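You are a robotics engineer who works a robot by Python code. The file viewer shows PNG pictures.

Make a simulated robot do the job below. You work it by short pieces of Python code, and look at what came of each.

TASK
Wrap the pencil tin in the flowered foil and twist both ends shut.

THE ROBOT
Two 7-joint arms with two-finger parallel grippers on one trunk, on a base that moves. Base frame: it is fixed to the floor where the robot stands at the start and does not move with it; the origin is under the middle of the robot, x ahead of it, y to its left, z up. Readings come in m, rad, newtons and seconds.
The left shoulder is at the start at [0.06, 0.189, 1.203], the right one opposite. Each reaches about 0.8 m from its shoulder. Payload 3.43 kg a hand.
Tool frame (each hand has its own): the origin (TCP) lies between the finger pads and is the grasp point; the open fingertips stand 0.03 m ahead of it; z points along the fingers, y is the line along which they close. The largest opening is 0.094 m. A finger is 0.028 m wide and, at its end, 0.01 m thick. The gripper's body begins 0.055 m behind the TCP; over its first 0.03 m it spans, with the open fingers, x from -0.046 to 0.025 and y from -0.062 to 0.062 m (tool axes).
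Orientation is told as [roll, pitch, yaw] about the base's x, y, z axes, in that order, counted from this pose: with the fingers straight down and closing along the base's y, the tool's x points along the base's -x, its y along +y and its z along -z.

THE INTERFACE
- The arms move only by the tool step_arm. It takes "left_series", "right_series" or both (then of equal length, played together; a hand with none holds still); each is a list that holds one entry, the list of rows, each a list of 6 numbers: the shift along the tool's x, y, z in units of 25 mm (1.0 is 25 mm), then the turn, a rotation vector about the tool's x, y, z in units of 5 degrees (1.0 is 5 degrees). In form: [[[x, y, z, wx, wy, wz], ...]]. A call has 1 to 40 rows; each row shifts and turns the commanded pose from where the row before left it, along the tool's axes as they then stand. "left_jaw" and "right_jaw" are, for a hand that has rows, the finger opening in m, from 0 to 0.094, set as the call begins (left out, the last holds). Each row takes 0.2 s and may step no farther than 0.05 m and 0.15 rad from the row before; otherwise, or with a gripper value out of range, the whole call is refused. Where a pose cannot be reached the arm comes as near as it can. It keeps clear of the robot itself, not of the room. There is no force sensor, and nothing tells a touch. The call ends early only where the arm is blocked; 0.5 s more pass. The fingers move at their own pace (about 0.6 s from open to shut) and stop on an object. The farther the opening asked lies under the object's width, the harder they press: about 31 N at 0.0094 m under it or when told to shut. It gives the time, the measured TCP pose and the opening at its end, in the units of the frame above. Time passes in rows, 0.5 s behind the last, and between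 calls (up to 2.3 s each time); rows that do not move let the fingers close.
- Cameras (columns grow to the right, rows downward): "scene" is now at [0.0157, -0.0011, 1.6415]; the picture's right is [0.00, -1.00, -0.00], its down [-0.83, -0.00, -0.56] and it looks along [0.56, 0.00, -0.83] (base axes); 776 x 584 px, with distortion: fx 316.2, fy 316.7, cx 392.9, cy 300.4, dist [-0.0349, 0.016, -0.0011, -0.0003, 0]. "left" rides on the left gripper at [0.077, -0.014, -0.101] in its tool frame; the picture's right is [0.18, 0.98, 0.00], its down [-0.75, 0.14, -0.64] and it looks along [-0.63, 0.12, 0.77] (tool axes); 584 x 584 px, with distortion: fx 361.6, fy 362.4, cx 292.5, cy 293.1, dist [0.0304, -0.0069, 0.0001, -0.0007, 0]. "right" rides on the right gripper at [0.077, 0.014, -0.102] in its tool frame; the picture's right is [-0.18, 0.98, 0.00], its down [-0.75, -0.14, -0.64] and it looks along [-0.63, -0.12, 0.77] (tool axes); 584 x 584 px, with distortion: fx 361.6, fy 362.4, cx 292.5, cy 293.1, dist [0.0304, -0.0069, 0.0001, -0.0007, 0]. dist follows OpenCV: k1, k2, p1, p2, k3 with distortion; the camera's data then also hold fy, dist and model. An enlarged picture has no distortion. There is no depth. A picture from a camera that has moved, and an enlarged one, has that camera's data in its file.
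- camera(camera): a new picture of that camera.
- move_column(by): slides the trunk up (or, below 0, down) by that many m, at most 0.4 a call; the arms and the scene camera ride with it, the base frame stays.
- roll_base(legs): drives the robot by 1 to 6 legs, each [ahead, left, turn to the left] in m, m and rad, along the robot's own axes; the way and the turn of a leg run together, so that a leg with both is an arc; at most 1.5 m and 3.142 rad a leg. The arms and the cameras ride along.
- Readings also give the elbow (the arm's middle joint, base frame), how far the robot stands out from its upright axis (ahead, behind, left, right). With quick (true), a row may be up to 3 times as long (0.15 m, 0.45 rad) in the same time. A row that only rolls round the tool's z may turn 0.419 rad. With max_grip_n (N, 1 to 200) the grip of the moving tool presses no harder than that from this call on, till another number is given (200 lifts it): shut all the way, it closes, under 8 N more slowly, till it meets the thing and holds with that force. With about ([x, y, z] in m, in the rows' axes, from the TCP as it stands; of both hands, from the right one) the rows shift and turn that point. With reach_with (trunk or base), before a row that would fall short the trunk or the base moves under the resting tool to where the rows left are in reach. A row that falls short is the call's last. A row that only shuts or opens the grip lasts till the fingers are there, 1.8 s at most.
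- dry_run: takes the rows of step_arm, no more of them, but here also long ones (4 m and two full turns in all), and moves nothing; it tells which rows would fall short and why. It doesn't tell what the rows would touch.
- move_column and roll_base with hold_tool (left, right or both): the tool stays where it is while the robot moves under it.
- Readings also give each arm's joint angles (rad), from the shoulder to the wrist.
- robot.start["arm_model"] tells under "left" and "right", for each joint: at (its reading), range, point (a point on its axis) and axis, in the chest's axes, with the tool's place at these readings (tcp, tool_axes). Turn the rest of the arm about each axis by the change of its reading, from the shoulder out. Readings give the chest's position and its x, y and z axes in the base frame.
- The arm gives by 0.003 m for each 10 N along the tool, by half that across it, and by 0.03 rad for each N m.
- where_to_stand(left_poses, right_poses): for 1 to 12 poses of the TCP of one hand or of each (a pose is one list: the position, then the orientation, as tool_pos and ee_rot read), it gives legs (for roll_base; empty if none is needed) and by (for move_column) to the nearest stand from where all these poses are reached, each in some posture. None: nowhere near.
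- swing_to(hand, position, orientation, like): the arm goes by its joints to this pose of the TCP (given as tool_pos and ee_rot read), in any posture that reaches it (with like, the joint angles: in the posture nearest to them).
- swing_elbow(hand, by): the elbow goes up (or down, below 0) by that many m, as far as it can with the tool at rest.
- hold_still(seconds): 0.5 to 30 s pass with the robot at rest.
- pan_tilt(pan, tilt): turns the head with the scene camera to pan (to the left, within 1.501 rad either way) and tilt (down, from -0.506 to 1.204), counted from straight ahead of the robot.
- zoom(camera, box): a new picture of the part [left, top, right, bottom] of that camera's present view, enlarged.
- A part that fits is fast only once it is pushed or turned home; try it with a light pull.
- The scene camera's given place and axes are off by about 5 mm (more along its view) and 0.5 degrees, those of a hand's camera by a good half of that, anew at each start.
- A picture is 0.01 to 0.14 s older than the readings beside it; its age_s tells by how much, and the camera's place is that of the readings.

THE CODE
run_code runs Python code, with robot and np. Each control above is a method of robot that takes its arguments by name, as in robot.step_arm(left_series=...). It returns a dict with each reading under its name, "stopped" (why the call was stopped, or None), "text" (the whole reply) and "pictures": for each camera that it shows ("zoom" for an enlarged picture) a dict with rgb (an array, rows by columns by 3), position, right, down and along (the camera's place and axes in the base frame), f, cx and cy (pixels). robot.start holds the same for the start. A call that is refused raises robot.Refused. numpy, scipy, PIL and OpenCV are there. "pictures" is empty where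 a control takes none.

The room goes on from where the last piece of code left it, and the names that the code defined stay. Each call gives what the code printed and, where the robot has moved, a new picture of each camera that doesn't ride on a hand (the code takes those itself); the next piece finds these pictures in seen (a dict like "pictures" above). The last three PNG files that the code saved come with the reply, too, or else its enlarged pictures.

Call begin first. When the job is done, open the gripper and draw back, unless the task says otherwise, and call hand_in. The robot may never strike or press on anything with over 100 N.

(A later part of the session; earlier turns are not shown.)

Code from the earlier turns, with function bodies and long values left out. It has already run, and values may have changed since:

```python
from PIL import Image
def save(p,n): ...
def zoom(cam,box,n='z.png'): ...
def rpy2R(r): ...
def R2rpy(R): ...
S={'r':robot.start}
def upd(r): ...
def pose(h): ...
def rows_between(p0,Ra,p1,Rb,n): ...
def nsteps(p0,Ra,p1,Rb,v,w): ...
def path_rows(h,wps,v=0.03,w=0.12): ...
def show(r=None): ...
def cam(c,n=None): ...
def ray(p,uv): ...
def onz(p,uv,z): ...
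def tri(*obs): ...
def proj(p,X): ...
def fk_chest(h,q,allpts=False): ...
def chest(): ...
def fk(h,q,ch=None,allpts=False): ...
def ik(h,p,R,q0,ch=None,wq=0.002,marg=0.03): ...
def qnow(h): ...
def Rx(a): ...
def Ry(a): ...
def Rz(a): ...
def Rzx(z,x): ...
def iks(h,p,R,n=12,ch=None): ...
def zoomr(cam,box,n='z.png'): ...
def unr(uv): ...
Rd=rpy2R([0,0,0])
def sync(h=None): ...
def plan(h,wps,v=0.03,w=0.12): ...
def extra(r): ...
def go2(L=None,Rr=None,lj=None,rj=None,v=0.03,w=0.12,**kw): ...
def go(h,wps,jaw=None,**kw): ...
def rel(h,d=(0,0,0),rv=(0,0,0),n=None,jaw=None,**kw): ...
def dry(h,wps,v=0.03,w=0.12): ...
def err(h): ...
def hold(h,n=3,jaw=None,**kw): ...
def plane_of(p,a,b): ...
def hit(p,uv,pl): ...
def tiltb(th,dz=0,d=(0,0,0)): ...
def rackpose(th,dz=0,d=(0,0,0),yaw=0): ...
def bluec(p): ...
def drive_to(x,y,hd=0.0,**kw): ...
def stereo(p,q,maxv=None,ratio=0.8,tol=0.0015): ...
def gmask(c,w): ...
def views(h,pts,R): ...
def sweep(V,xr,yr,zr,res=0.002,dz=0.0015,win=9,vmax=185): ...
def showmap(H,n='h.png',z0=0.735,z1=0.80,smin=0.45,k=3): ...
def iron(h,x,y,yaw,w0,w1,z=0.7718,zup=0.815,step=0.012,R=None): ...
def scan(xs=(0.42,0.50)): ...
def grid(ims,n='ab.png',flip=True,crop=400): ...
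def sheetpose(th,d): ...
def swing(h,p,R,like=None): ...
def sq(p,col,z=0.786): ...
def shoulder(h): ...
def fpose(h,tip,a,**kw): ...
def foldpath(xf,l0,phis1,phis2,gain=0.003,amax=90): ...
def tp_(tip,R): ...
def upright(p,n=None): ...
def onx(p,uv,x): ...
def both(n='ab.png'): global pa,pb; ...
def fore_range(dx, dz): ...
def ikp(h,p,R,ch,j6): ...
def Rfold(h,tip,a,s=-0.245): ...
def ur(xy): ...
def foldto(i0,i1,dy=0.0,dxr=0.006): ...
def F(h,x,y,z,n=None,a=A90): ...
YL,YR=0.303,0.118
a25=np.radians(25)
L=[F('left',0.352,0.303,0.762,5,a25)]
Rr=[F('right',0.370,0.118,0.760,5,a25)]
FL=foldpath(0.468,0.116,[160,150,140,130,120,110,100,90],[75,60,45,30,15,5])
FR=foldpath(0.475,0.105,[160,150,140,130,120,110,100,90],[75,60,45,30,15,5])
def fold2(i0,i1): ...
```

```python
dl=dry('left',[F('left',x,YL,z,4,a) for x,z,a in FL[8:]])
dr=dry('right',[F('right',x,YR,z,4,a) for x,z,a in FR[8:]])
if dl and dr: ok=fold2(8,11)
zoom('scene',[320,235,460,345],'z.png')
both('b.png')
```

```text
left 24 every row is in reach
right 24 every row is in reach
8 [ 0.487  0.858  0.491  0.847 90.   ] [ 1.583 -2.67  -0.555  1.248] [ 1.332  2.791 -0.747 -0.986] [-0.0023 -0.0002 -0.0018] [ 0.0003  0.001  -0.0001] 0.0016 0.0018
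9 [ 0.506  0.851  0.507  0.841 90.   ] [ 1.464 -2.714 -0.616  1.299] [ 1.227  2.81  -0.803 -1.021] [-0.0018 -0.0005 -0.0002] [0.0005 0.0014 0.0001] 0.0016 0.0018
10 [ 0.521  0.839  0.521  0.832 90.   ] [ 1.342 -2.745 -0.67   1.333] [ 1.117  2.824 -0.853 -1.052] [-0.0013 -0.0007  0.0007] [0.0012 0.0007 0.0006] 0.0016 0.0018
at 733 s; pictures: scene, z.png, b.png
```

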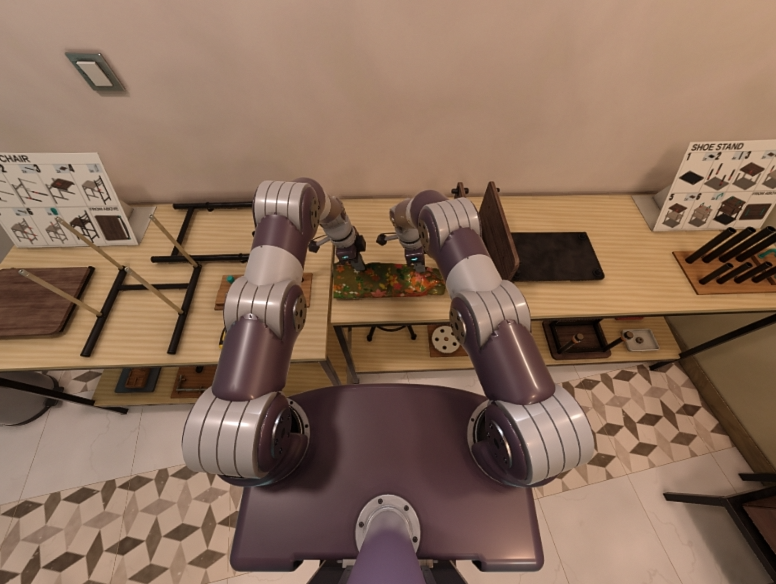

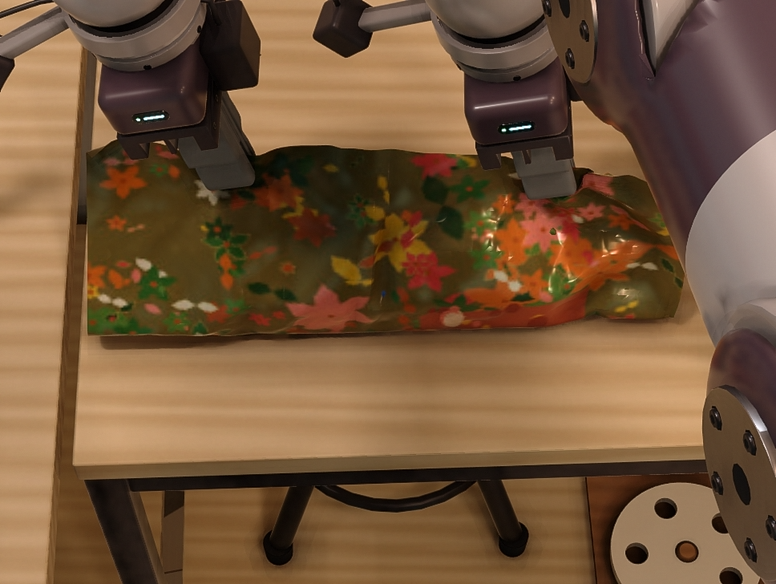

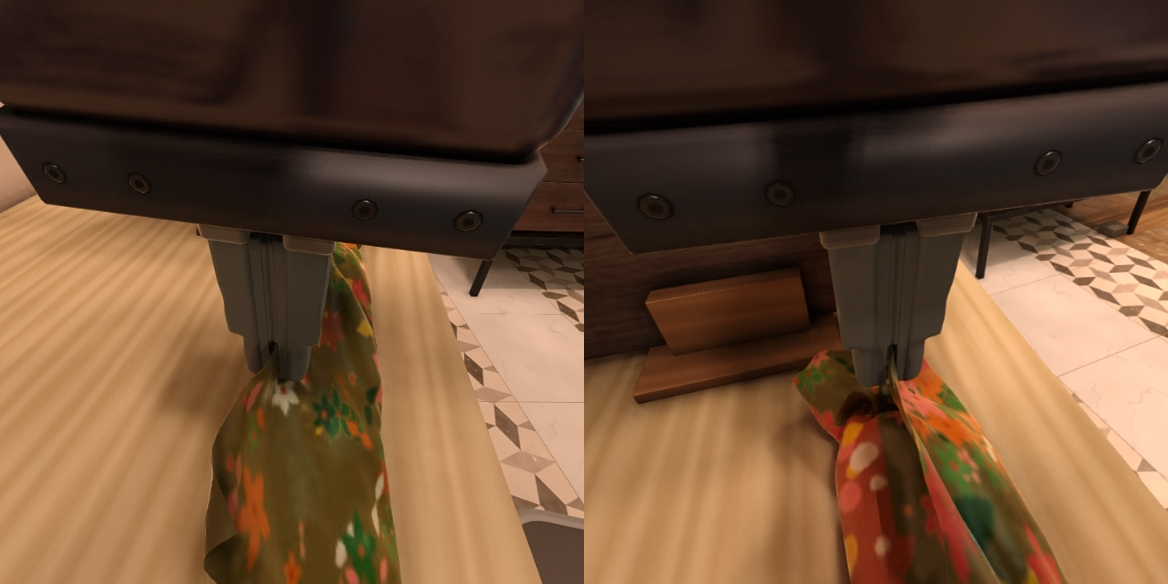

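```python
ok=fold2(11,14)
zoom('scene',[320,235,460,345],'z.png')
both('b.png')
```

```text
11 [ 0.534  0.824  0.531  0.818 90.   ] [ 1.23  -2.765 -0.71   1.358] [ 1.     2.836 -0.899 -1.077] [-0.0007 -0.0005  0.0008] [-0.0001  0.0004  0.0021] 0.0016 0.0018
12 [ 0.542  0.806  0.538  0.803 90.   ] [ 1.119 -2.779 -0.742  1.375] [ 0.887  2.845 -0.937 -1.094] [-0.0017 -0.0007  0.001 ] [0.0011 0.0008 0.0011] 0.0016 0.0018
13 [ 0.545  0.793  0.541  0.792 90.   ] [ 1.047 -2.786 -0.759  1.384] [ 0.806  2.85  -0.965 -1.107] [-0.0002 -0.0005  0.0004] [0.0005 0.0008 0.0014] 0.0016 0.0018
at 737 s; pictures: scene, z.png, b.png
```

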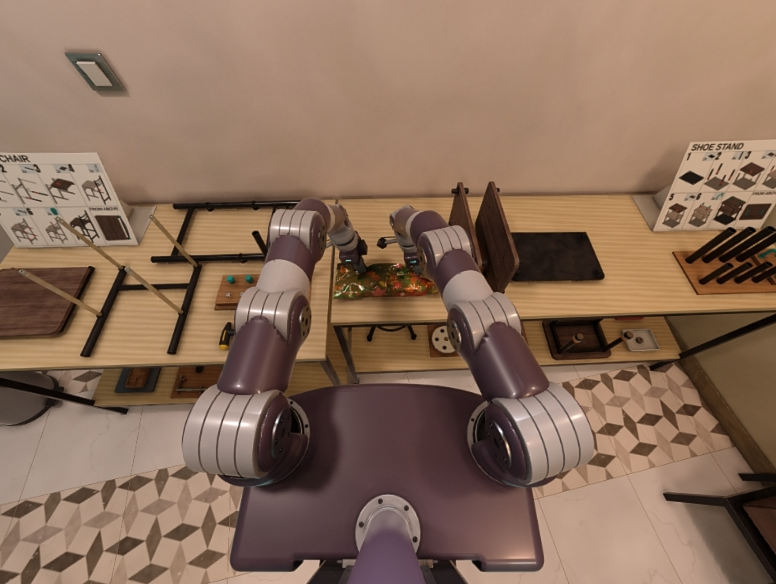

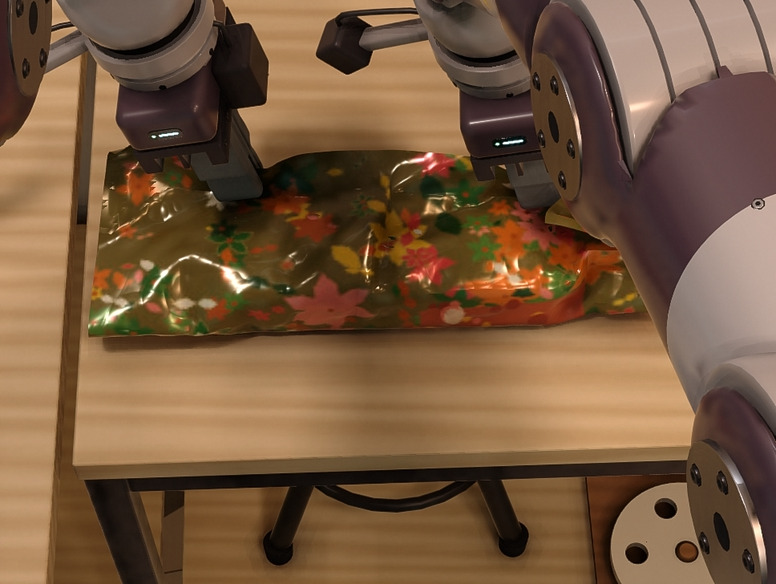

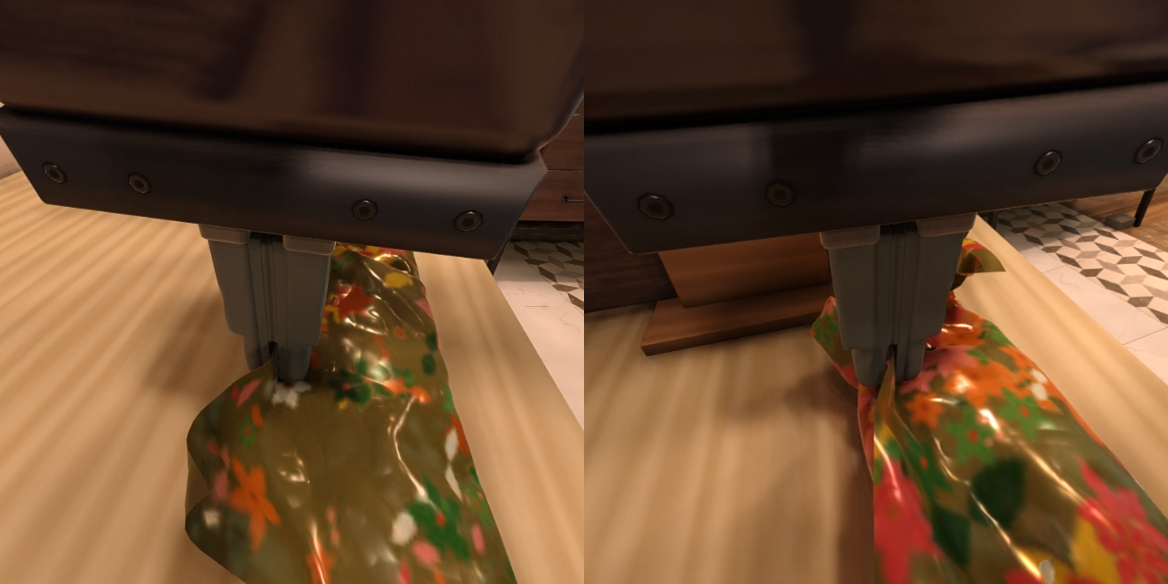

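```python
p=zoom('right',[130,200,330,400],'z1.png')
p=zoom('scene',[390,240,460,310],'z2.png')
cam('right','r.png')
```

```text
at 737 s; pictures: z1.png, z2.png, r.png
```

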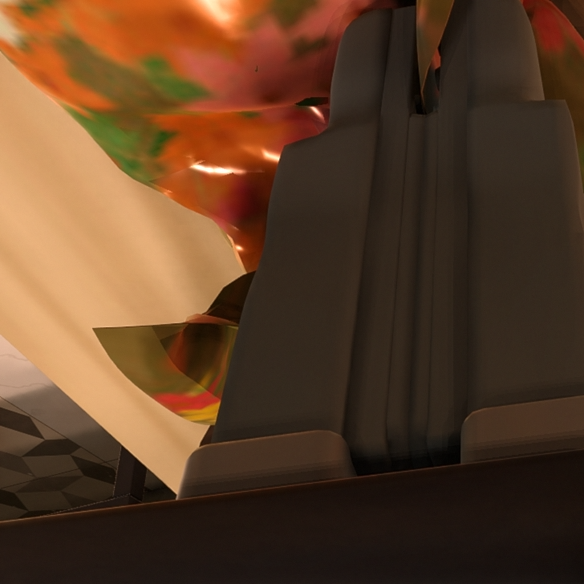

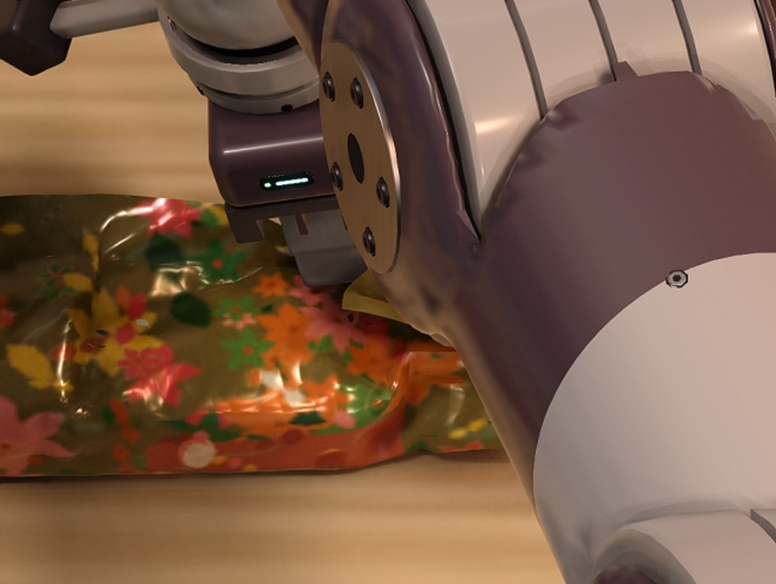

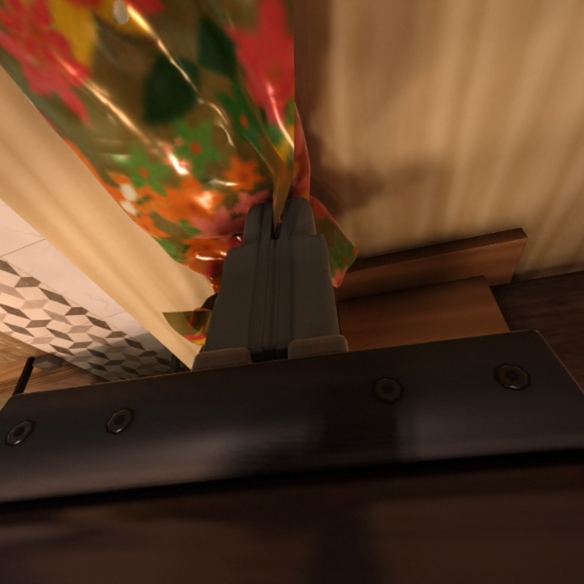

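```python
hold('right',4,0.012)
r=go('right',[F('right',0.541,0.12,0.83,5),F('right',0.53,0.135,0.88,5)])
show()
r=upd(robot.swing_elbow(hand='right',by=-0.06));sync('right');print(extra(r));show()
zoom('scene',[320,235,460,345],'z.png')
both('b.png')
```

```text
t 740.7 stopped None
  left [0.5444, 0.3099, 0.8223] [0.003, -0.245, -1.575] w 0.0016 q [-0.08, 1.604, -0.262, 1.047, -2.786, -0.761, 1.384]
  right [0.5298, 0.1435, 0.9098] [-0.001, -0.25, -1.572] w 0.0115 q [-0.319, 1.365, -0.176, 1.091, 2.854, -0.96, -1.07]
['right hand out of reach, approached as far as the arm can: row 1']
t 741.6 stopped None
  left [0.5444, 0.3099, 0.8226] [0.003, -0.245, -1.575] w 0.0016 q [-0.08, 1.573, -0.264, 1.08, -2.786, -0.759, 1.384]
  right [0.5296, 0.1433, 0.9099] [-0.001, -0.25, -1.572] w 0.0115 q [-0.319, 1.297, -0.087, 1.058, 2.855, -0.974, -1.075]
at 742 s; pictures: scene, z.png, b.png
```

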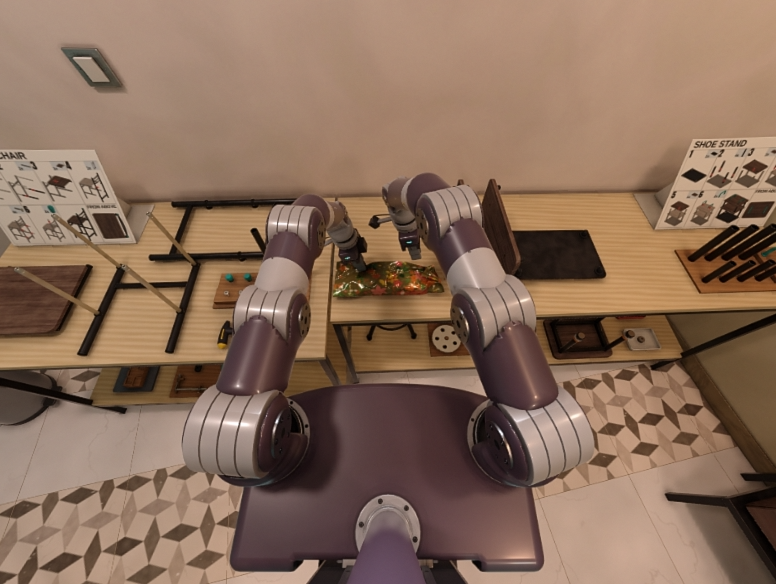

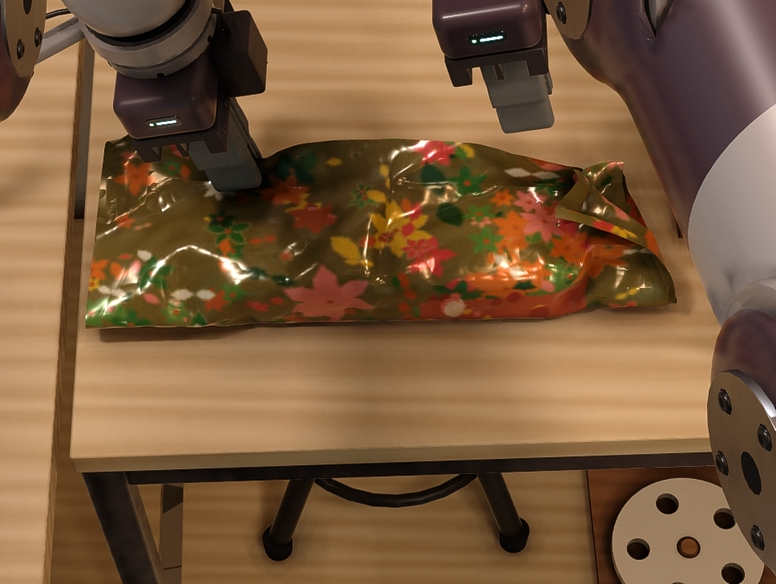

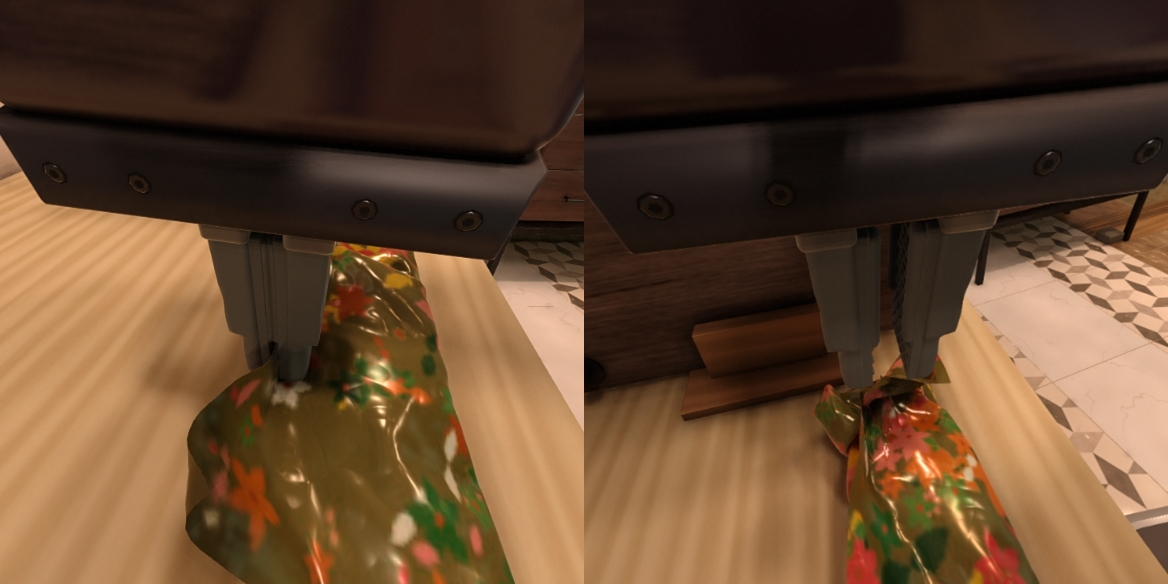

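```python
hold('left',4,0.012)
r=go('left',[F('left',0.547,0.305,0.83,5),F('left',0.53,0.31,0.89,5)])
show()
zoom('scene',[320,235,460,345],'z.png')
both('b.png')
```

```text
t 745.3 stopped None
  left [0.5288, 0.3166, 0.9201] [0.003, -0.245, -1.574] w 0.0118 q [-0.07, 1.262, -0.251, 1.372, -2.789, -0.768, 1.379]
  right [0.5297, 0.1434, 0.9097] [-0.004, -0.249, -1.572] w 0.0115 q [-0.319, 1.3, -0.089, 1.054, 2.857, -0.976, -1.075]
at 745 s; pictures: scene, z.png, b.png
```

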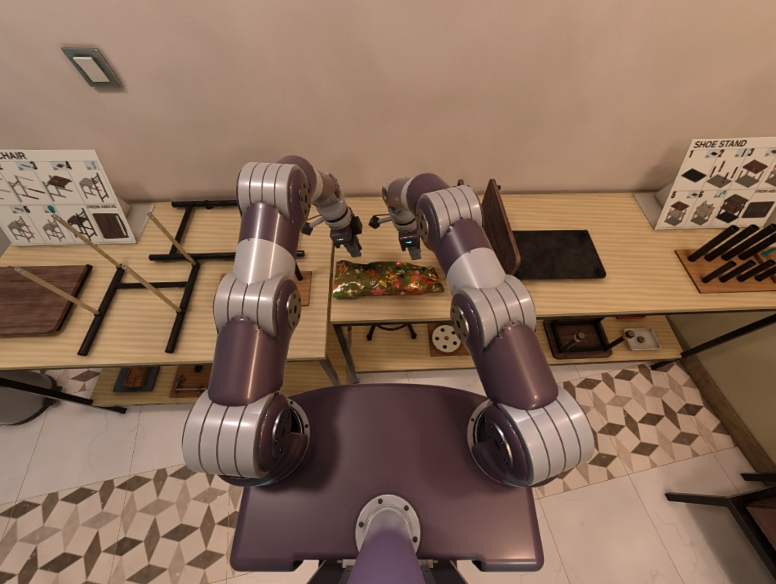

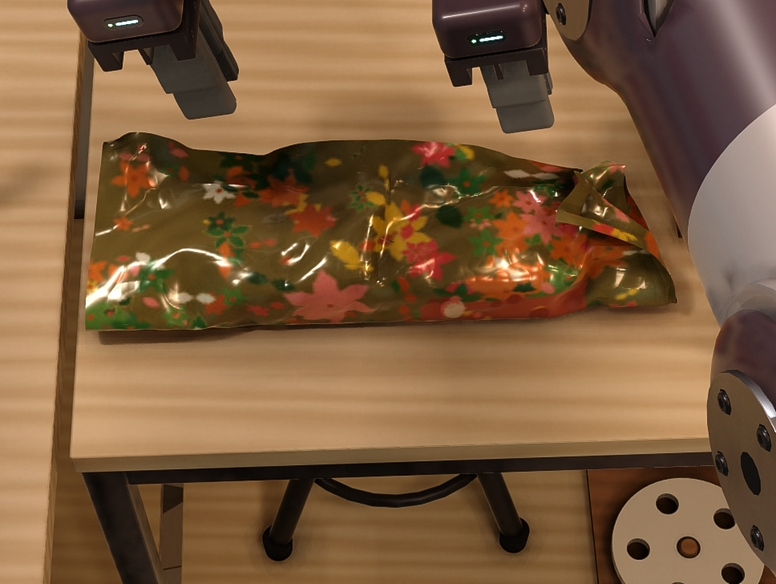

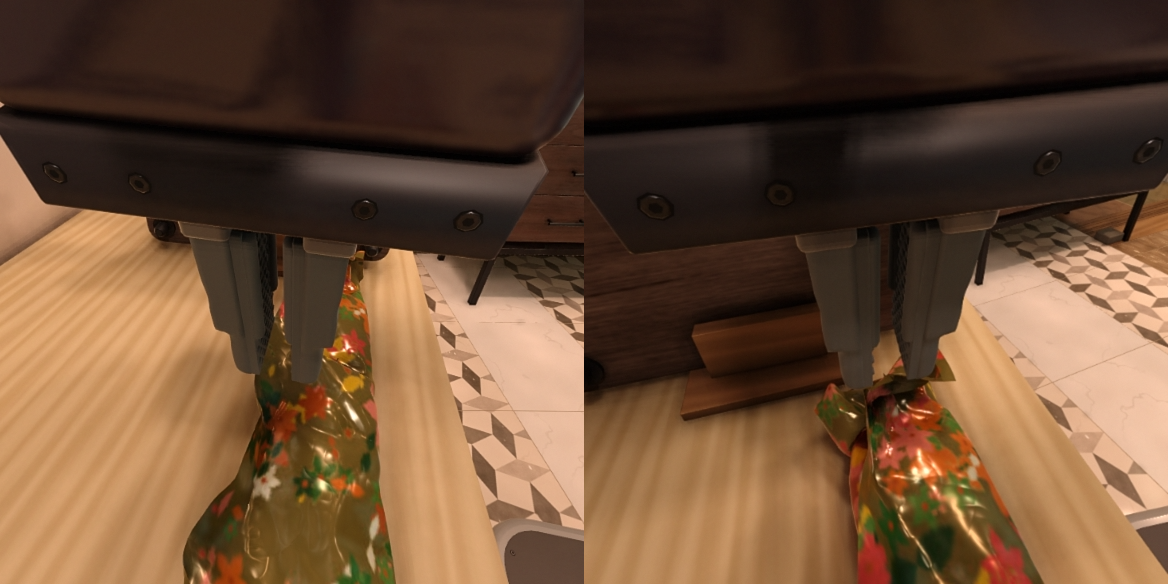

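```python
r=go2([F('left',0.47,0.33,1.0,8)],[F('right',0.47,0.14,1.03,8)]); show()
Rm=rpy2R([0,0,-np.pi/2]); Rp=rpy2R([0,0,np.pi/2])
print(Rm.round(2),Rp.round(2))
for h,p,R in [('left',[0.44,0.40,1.04],Rm),('right',[0.42,0.10,1.08],Rp),('right',[0.42,0.10,1.08],Rm)]:
    q=qnow(h).copy();q[4]=0;q[5]=0.4;q[6]=-1.4 if R is Rm else 1.6
    print(h,ik(h,np.array(p),R,q))
print(S['r']['text'])
```

```text
!! None ['right hand out of reach, approached as far as the arm can: row 8 (row 8: joint 5 at its end (1 is at the shoulder); short by 0.021 m and 0.0 rad)']
t 747.5 stopped None
  left [0.4695, 0.3374, 1.0298] [0.001, -0.245, -1.575] w 0.0118 q [-0.033, 0.864, -0.234, 1.749, -2.793, -0.782, 1.347]
  right [0.4764, 0.147, 1.0414] [0.005, -0.248, -1.572] w 0.0115 q [-0.358, 0.859, -0.058, 1.433, 2.864, -1.007, -1.051]
[[-0.  1.  0.]
 [ 1.  0.  0.]
 [ 0.  0. -1.]] [[-0. -1.  0.]
 [-1.  0.  0.]
 [ 0.  0. -1.]]
left (array([-0.0064,  0.762 , -0.2237,  1.8731, -0.0018,  0.7288, -1.5641]), np.float64(4.4094328881923954e-06), np.float64(4.554741088240865e-05))
right (array([-0.1824,  0.5546, -0.0304,  1.8034,  0.0005,  0.8126, -1.3877]), np.float64(3.1781383298203926e-05), np.float64(0.0005319570760736638))
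right (array([-0.0851,  0.6182, -0.2129,  1.9983, -2.8323, -0.6929, -1.7193]), np.float64(0.006669519852197995), np.float64(0.2058658842876357))
clock: 747.5
left_tool_pos: [0.4695, 0.3374, 1.0298]
left_ee_rot: [0.001, -0.245, -1.575]
left_gripper_width: 0.0118
left_joint angles: [-0.033, 0.864, -0.234, 1.749, -2.793, -0.782, 1.347]
left_elbow: [0.2533, 0.3937, 1.4013]
right_tool_pos: [0.4764, 0.147, 1.0414]
right_ee_rot: [0.005, -0.248, -1.572]
right_gripper_width: 0.0115
right_joint angles: [-0.358, 0.859, -0.058, 1.433, 2.864, -1.007, -1.051]
right_elbow: [0.2549, 0.1124, 1.3811]
right hand out of reach, approached as far as the arm can: row 8 (row 8: joint 5 at its end (1 is at the shoulder); short by 0.021 m and 0.0 rad)
left joints allow a turn about the tool's z of: [4.363, -1.571]
right joints allow a turn about the tool's z of: [4.014, -1.92]
trunk travel left (down, up): [-0.763, 0.227]
robot x, y, heading: [-0.0501, 0.2115, 0.0]
stands out: [0.576, 0.254, 0.266, 0.273]
chest position: [-0.0453, 0.2125, 1.1905]
chest axes: [[1.0, 0.001, -0.0026], [-0.001, 1.0, -0.0004], [0.0026, 0.0004, 1.0]]
head pan, tilt: [0.0, 1.051]
at 748 s; pictures: scene
```

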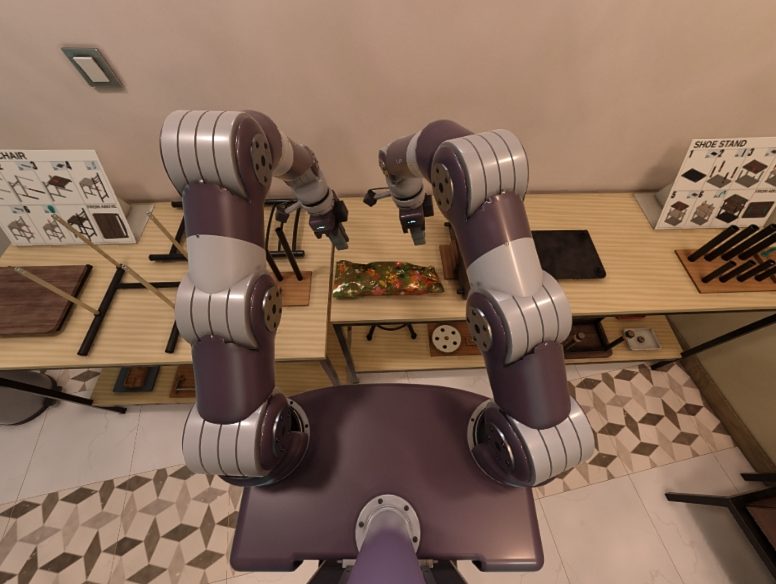

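```python
r=swing('left',[0.44,0.42,1.04],Rm,like=[-0.0064,0.762,-0.2237,1.8731,0,0.7288,-1.5641])
r=swing('right',[0.40,0.11,1.07],Rp,like=[-0.1824,0.5546,-0.0304,1.8034,0,0.8126,-1.3877])
show()
r=go('right',[(np.array([0.33,-0.06,1.07]),Rp)])
r=drive_to(0.01,0.212,0.0)
show()
```

```text
[] None
[] None
t 754.8 stopped None
  left [0.4394, 0.4204, 1.0392] [-0.004, -0.002, -1.567] w 0.0118 q [0.045, 0.777, -0.251, 1.885, 0.003, 0.733, -1.613]
  right [0.3991, 0.1094, 1.0703] [0.005, -0.003, 1.57] w 0.0115 q [-0.216, 0.581, -0.136, 1.951, 0.005, 0.745, -1.354]
[] [0.0109, 0.2148, 0.001]
t 758.8 stopped None
  left [0.4983, 0.4221, 1.0401] [-0.002, -0.002, -1.567] w 0.0118 q [0.045, 0.773, -0.251, 1.888, 0.003, 0.733, -1.613]
  right [0.3899, -0.0594, 1.071] [-0.004, -0.002, 1.569] w 0.0115 q [0.258, 0.379, -0.054, 2.204, 0.003, 0.609, -1.829]
at 759 s; pictures: scene
```

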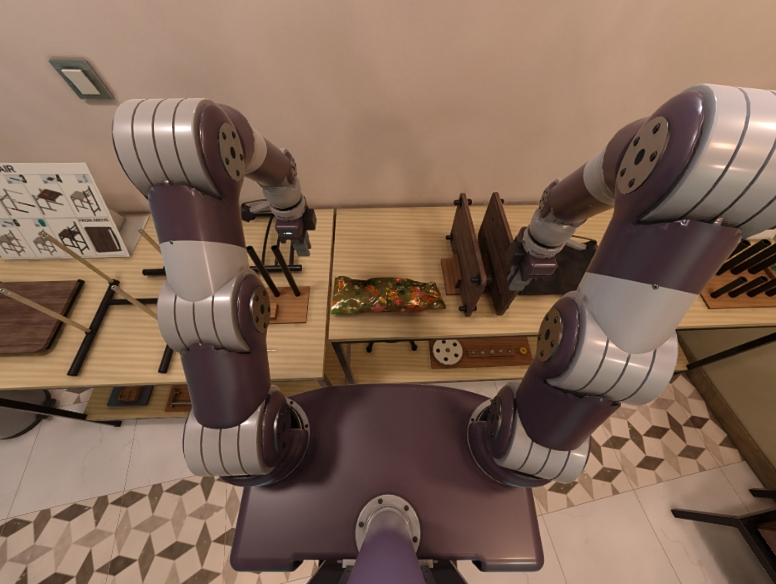

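```python
go('left',[(np.array([0.51,0.34,1.03]),Rd)],0.094)
V=views('left',[np.array([0.51,y,1.02]) for y in (0.33,0.27,0.21,0.15)]+[np.array([0.525,0.18,1.0]),np.array([0.525,0.28,1.0])],Rd)
H=sweep(V,(0.43,0.60),(0.0,0.42),(0.735,0.85),dz=0.002)
showmap(H,'h.png',0.735,0.84,k=4)
im=Image.open('h.png');w,h_=im.size
a=np.array(im);half=(w-50)//2
Image.fromarray(np.vstack([np.hstack([a[:,:half],a[:,-50:]]),a[:,half:]])).save('h.png')
Image.fromarray(np.vstack([upright(V[2])[300:],upright(V[3])[300:]])).save('v.png') if False else Image.fromarray(np.vstack([V[2]['rgb'][:330],V[3]['rgb'][:330]])[::-1,::-1]).resize((1168,1320)).save('v.png')
zoom('scene',[320,250,460,345],'z.png')
```

```text
at 768 s; pictures: scene, h.png, v.png, z.png
```

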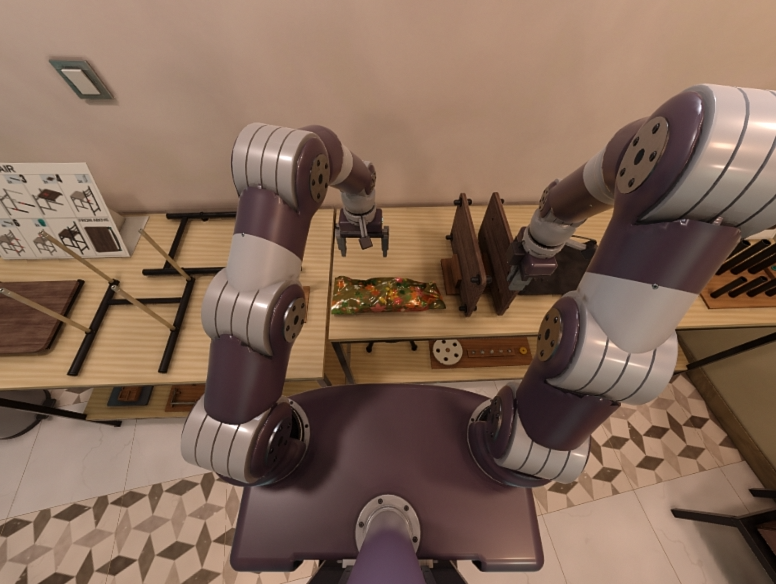

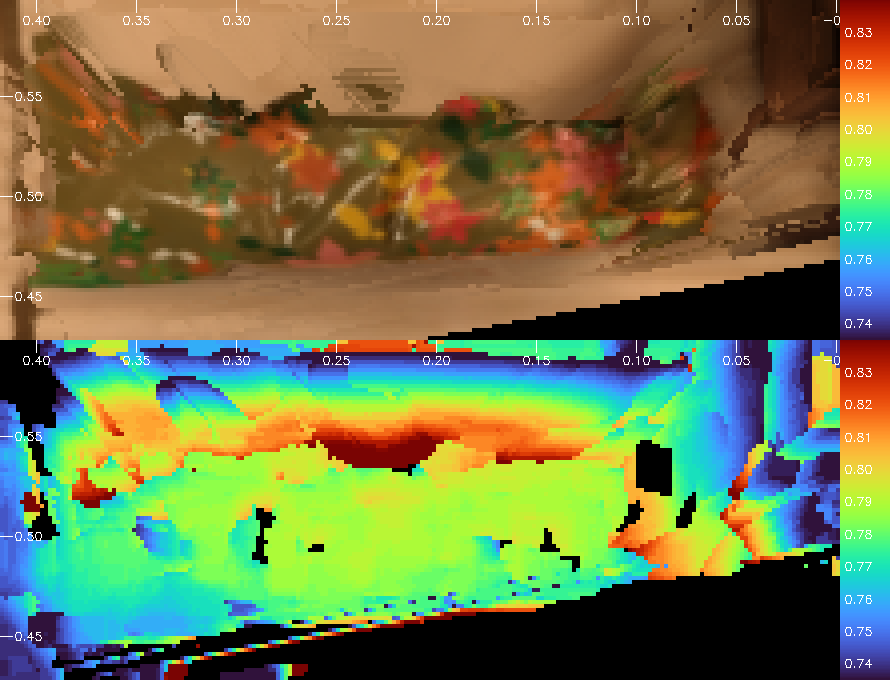

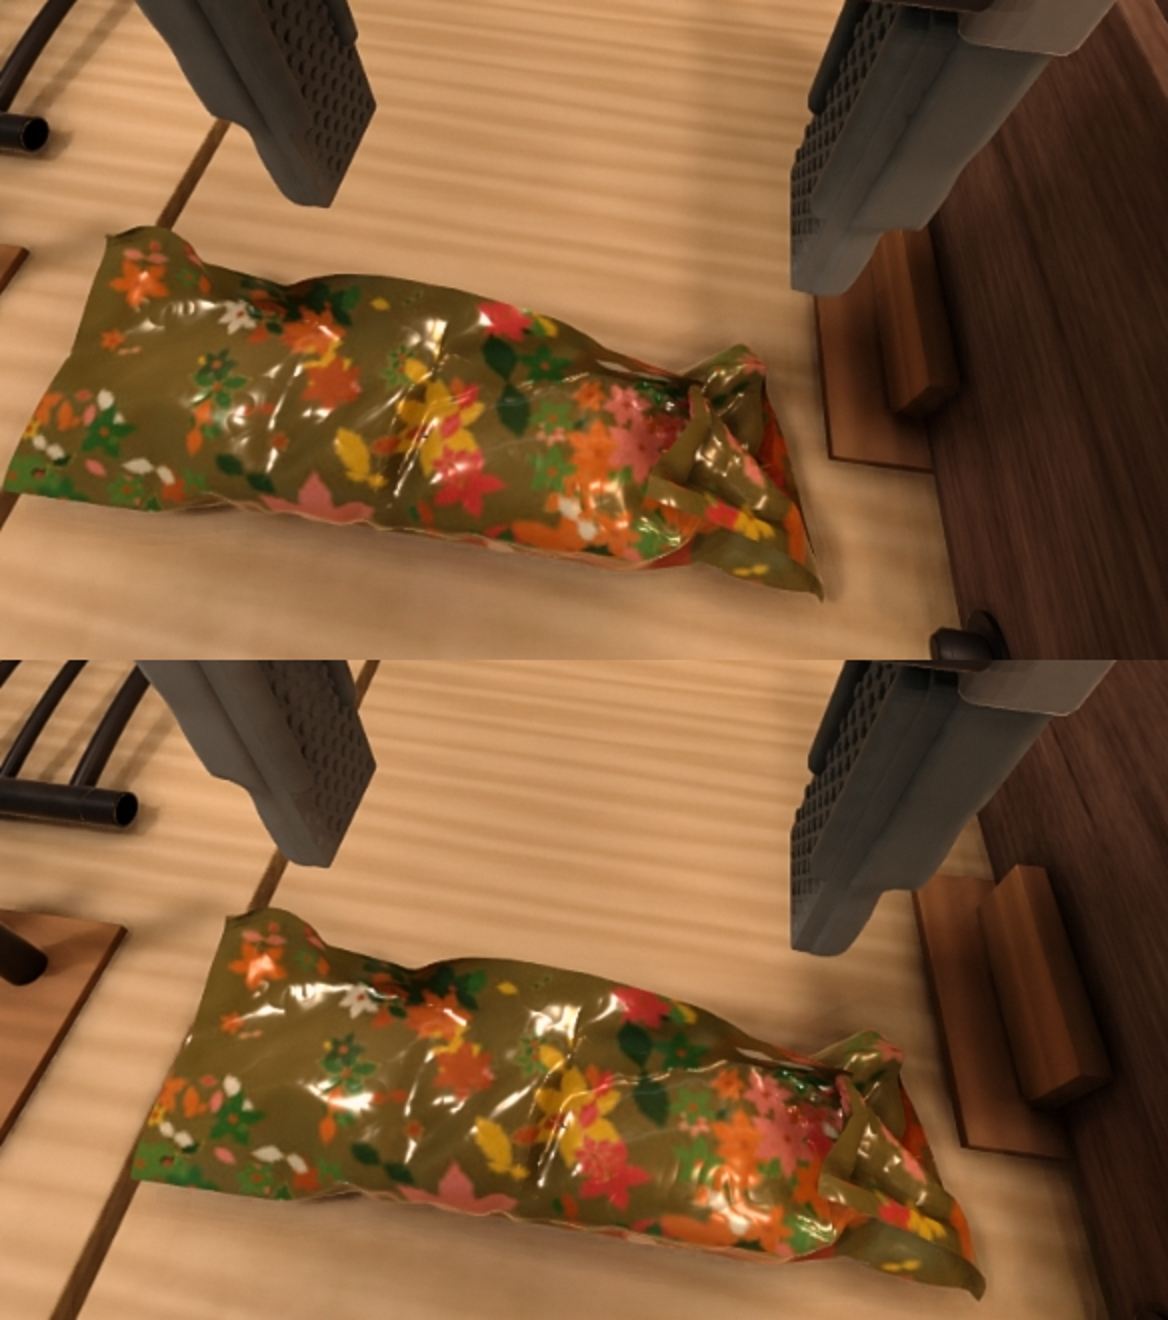

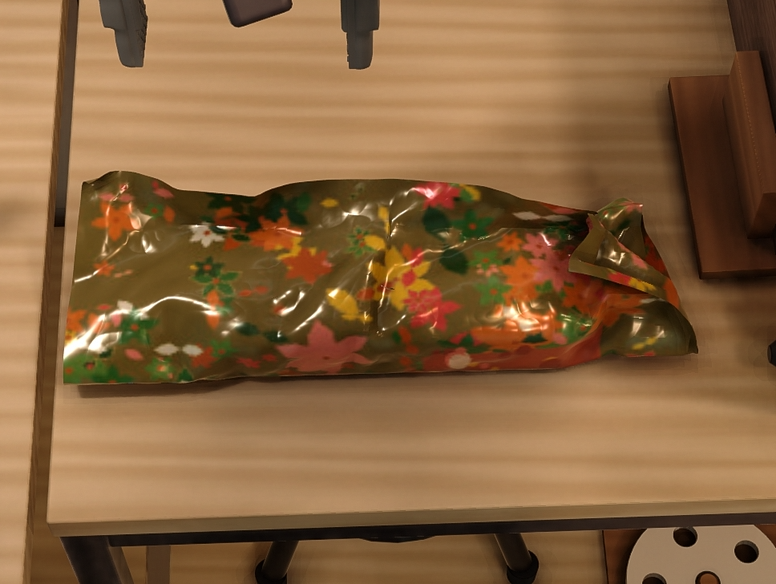

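```python
def P(x,y,z): return np.array([x,y,z],float)
def wipe(h,y,R,xc=0.502,op=0.084,zt=0.752,grip=15):
    xi=xc+0.036   # far finger inner face at the end
    c0=xc+0.008-op/2; c1=xi-op/2
    r=go(h,[(P(c0,y,0.88),R)],op)
    if r['bad']:return r
    r=go(h,[(P(c0,y,0.832),R,5),(P(c1,y,0.828),R,6)])
    if r['bad']:return r
    r=go(h,[(P(c1,y,0.80),R,6),(P(c1+0.002,y,zt+0.03),R,5)])
    return r
go('left',[(P(0.48,0.22,0.95),Rm)],0.084)
r=wipe('left',0.215,Rm);show()
zoom('scene',[320,250,460,345],'z.png')
Image.fromarray(upright(cam('left','l.png'))).save('l.png')
```

```text
t 777.7 stopped None
  left [0.4997, 0.2136, 0.7826] [0.0, -0.001, -1.57] w 0.0845 q [-0.414, 1.365, 0.028, 1.3, 0.005, 0.447, -1.162]
  right [0.3901, -0.0585, 1.0689] [-0.002, -0.002, 1.569] w 0.0115 q [0.258, 0.38, -0.054, 2.203, 0.003, 0.609, -1.829]
at 778 s; pictures: scene, z.png, l.png
```

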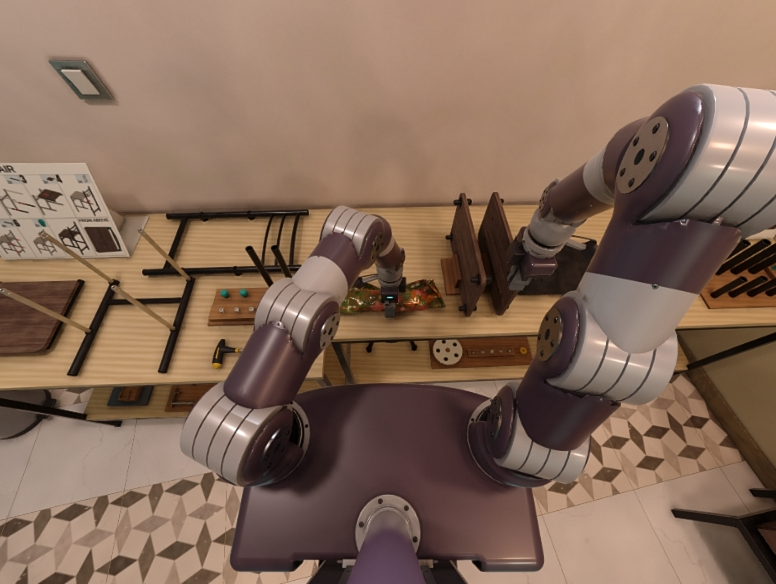

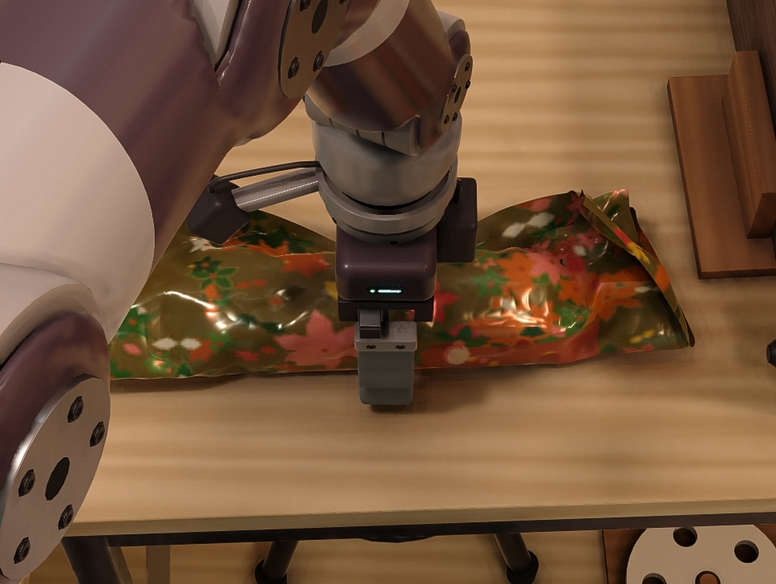

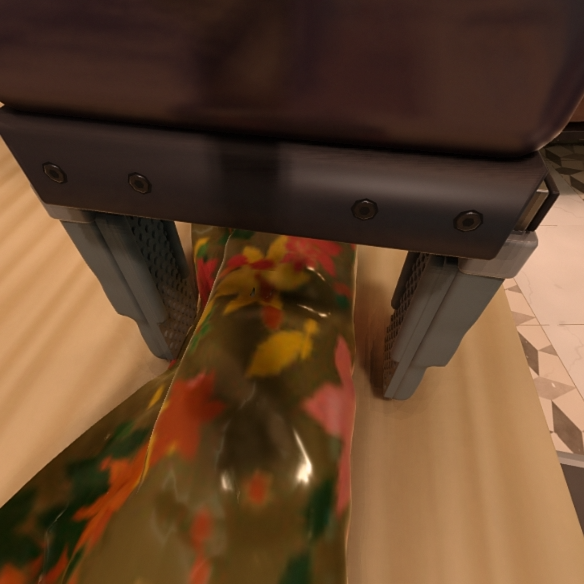

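```python
go('left',[(P(0.502,0.215,0.782),Rm,2),(None,None,6)],0.0,max_grip_n=20);show()
Image.fromarray(upright(cam('left','l.png'))).save('l0.png')
hold('left',4,0.084)
go('left',[(P(0.502,0.215,0.86),Rm,6)])
r=wipe('left',0.15,Rm,xc=0.504);show()
zoom('scene',[320,250,460,345],'z.png')
Image.fromarray(upright(cam('left','tmp.png'))).save('l.png')
Image.fromarray(np.hstack([np.array(Image.open('l0.png')),np.array(Image.open('l.png'))])).save('b.png')
```

```text
t 779.4 stopped None
  left [0.504, 0.2135, 0.7834] [-0.002, 0.0, -1.567] w 0.0565 q [-0.412, 1.375, 0.019, 1.278, -0.003, 0.468, -1.154]
  right [0.3899, -0.0586, 1.0689] [-0.002, -0.002, 1.569] w 0.0115 q [0.257, 0.382, -0.054, 2.203, 0.003, 0.609, -1.829]
t 788.5 stopped None
  left [0.5018, 0.1481, 0.7812] [0.0, 0.004, -1.568] w 0.0837 q [-0.534, 1.454, 0.0, 1.098, -0.005, 0.59, -1.03]
  right [0.3897, -0.0596, 1.0691] [-0.002, -0.002, 1.569] w 0.0115 q [0.257, 0.382, -0.054, 2.203, 0.003, 0.609, -1.829]
at 789 s; pictures: scene, tmp.png, l.png, b.png
```

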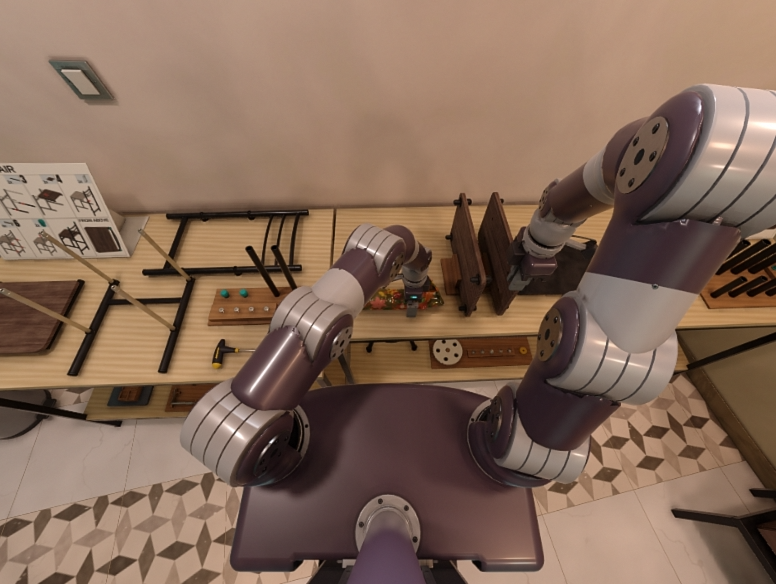

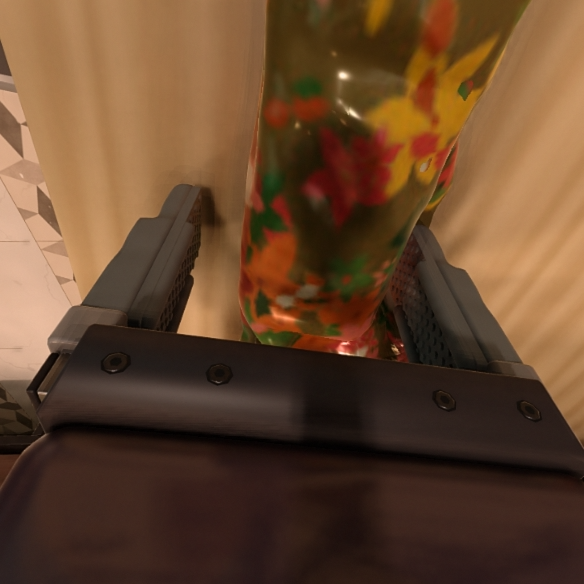

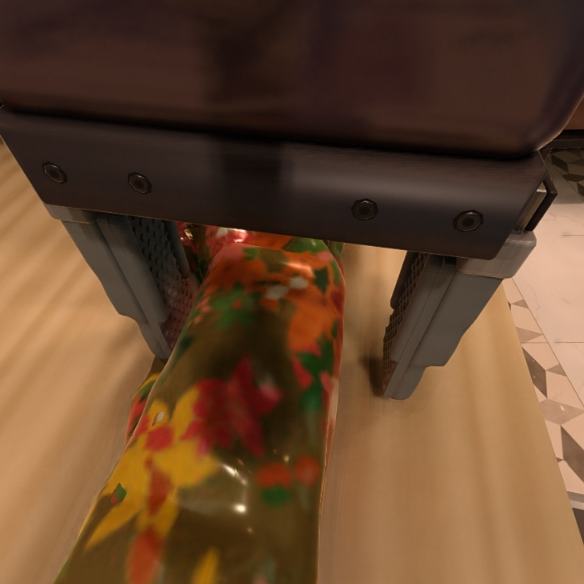

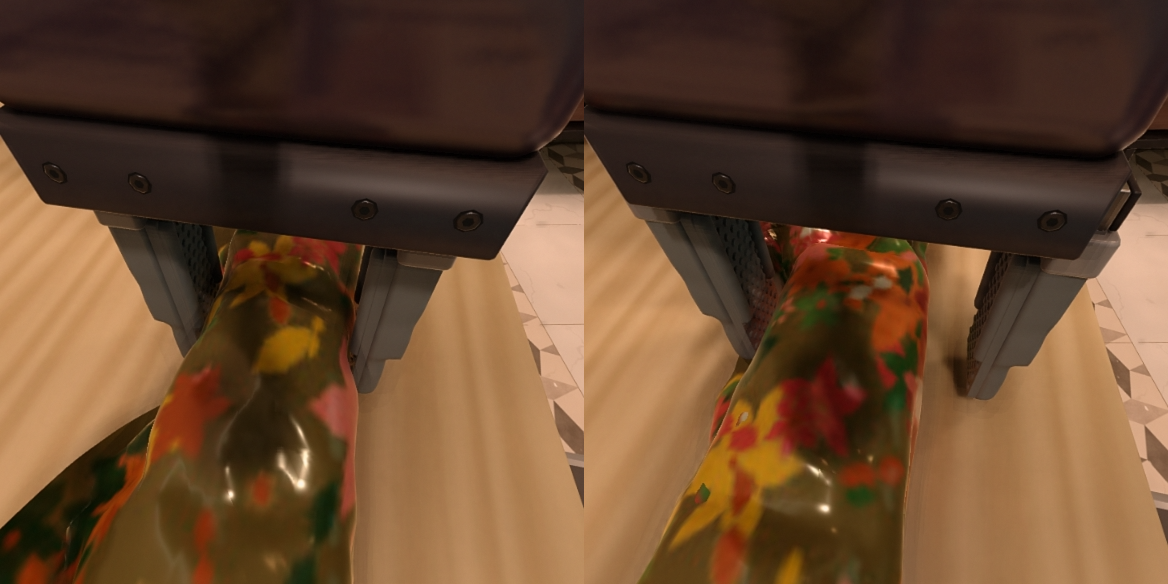

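```python
go('left',[(P(0.506,0.15,0.782),Rm,2),(None,None,6)],0.0);show()
hold('left',4,0.084)
go('left',[(P(0.504,0.15,0.87),Rm,6)])
r=wipe('left',0.275,Rm,xc=0.500)
Image.fromarray(upright(cam('left','tmp.png'))).save('l0.png')
go('left',[(P(0.500,0.275,0.782),Rm,2),(None,None,6)],0.0);show()
hold('left',4,0.084)
go('left',[(P(0.500,0.275,0.87),Rm,6),(P(0.48,0.38,1.0),Rm)])
Image.fromarray(np.hstack([np.array(Image.open('l0.png')),upright(cam('left','tmp.png'))])).save('b.png')
p=zoom('scene',[320,250,460,345],'z.png')
p=zoom('scene',[405,265,465,325],'z2.png')
```

```text
t 790.6 stopped None
  left [0.5084, 0.1491, 0.7821] [-0.005, 0.003, -1.568] w 0.0569 q [-0.525, 1.47, -0.01, 1.07, 0.0, 0.616, -1.042]
  right [0.3895, -0.0595, 1.0692] [-0.002, -0.002, 1.569] w 0.0115 q [0.257, 0.382, -0.054, 2.203, 0.003, 0.609, -1.829]
t 802.1 stopped None
  left [0.5025, 0.2738, 0.782] [0.002, 0.0, -1.566] w 0.0569 q [-0.29, 1.276, 0.15, 1.328, 0.0, 0.384, -1.278]
  right [0.3906, -0.0586, 1.0701] [-0.002, -0.002, 1.569] w 0.0115 q [0.257, 0.382, -0.054, 2.203, 0.003, 0.609, -1.829]
at 806 s; pictures: scene, b.png, z.png, z2.png
```

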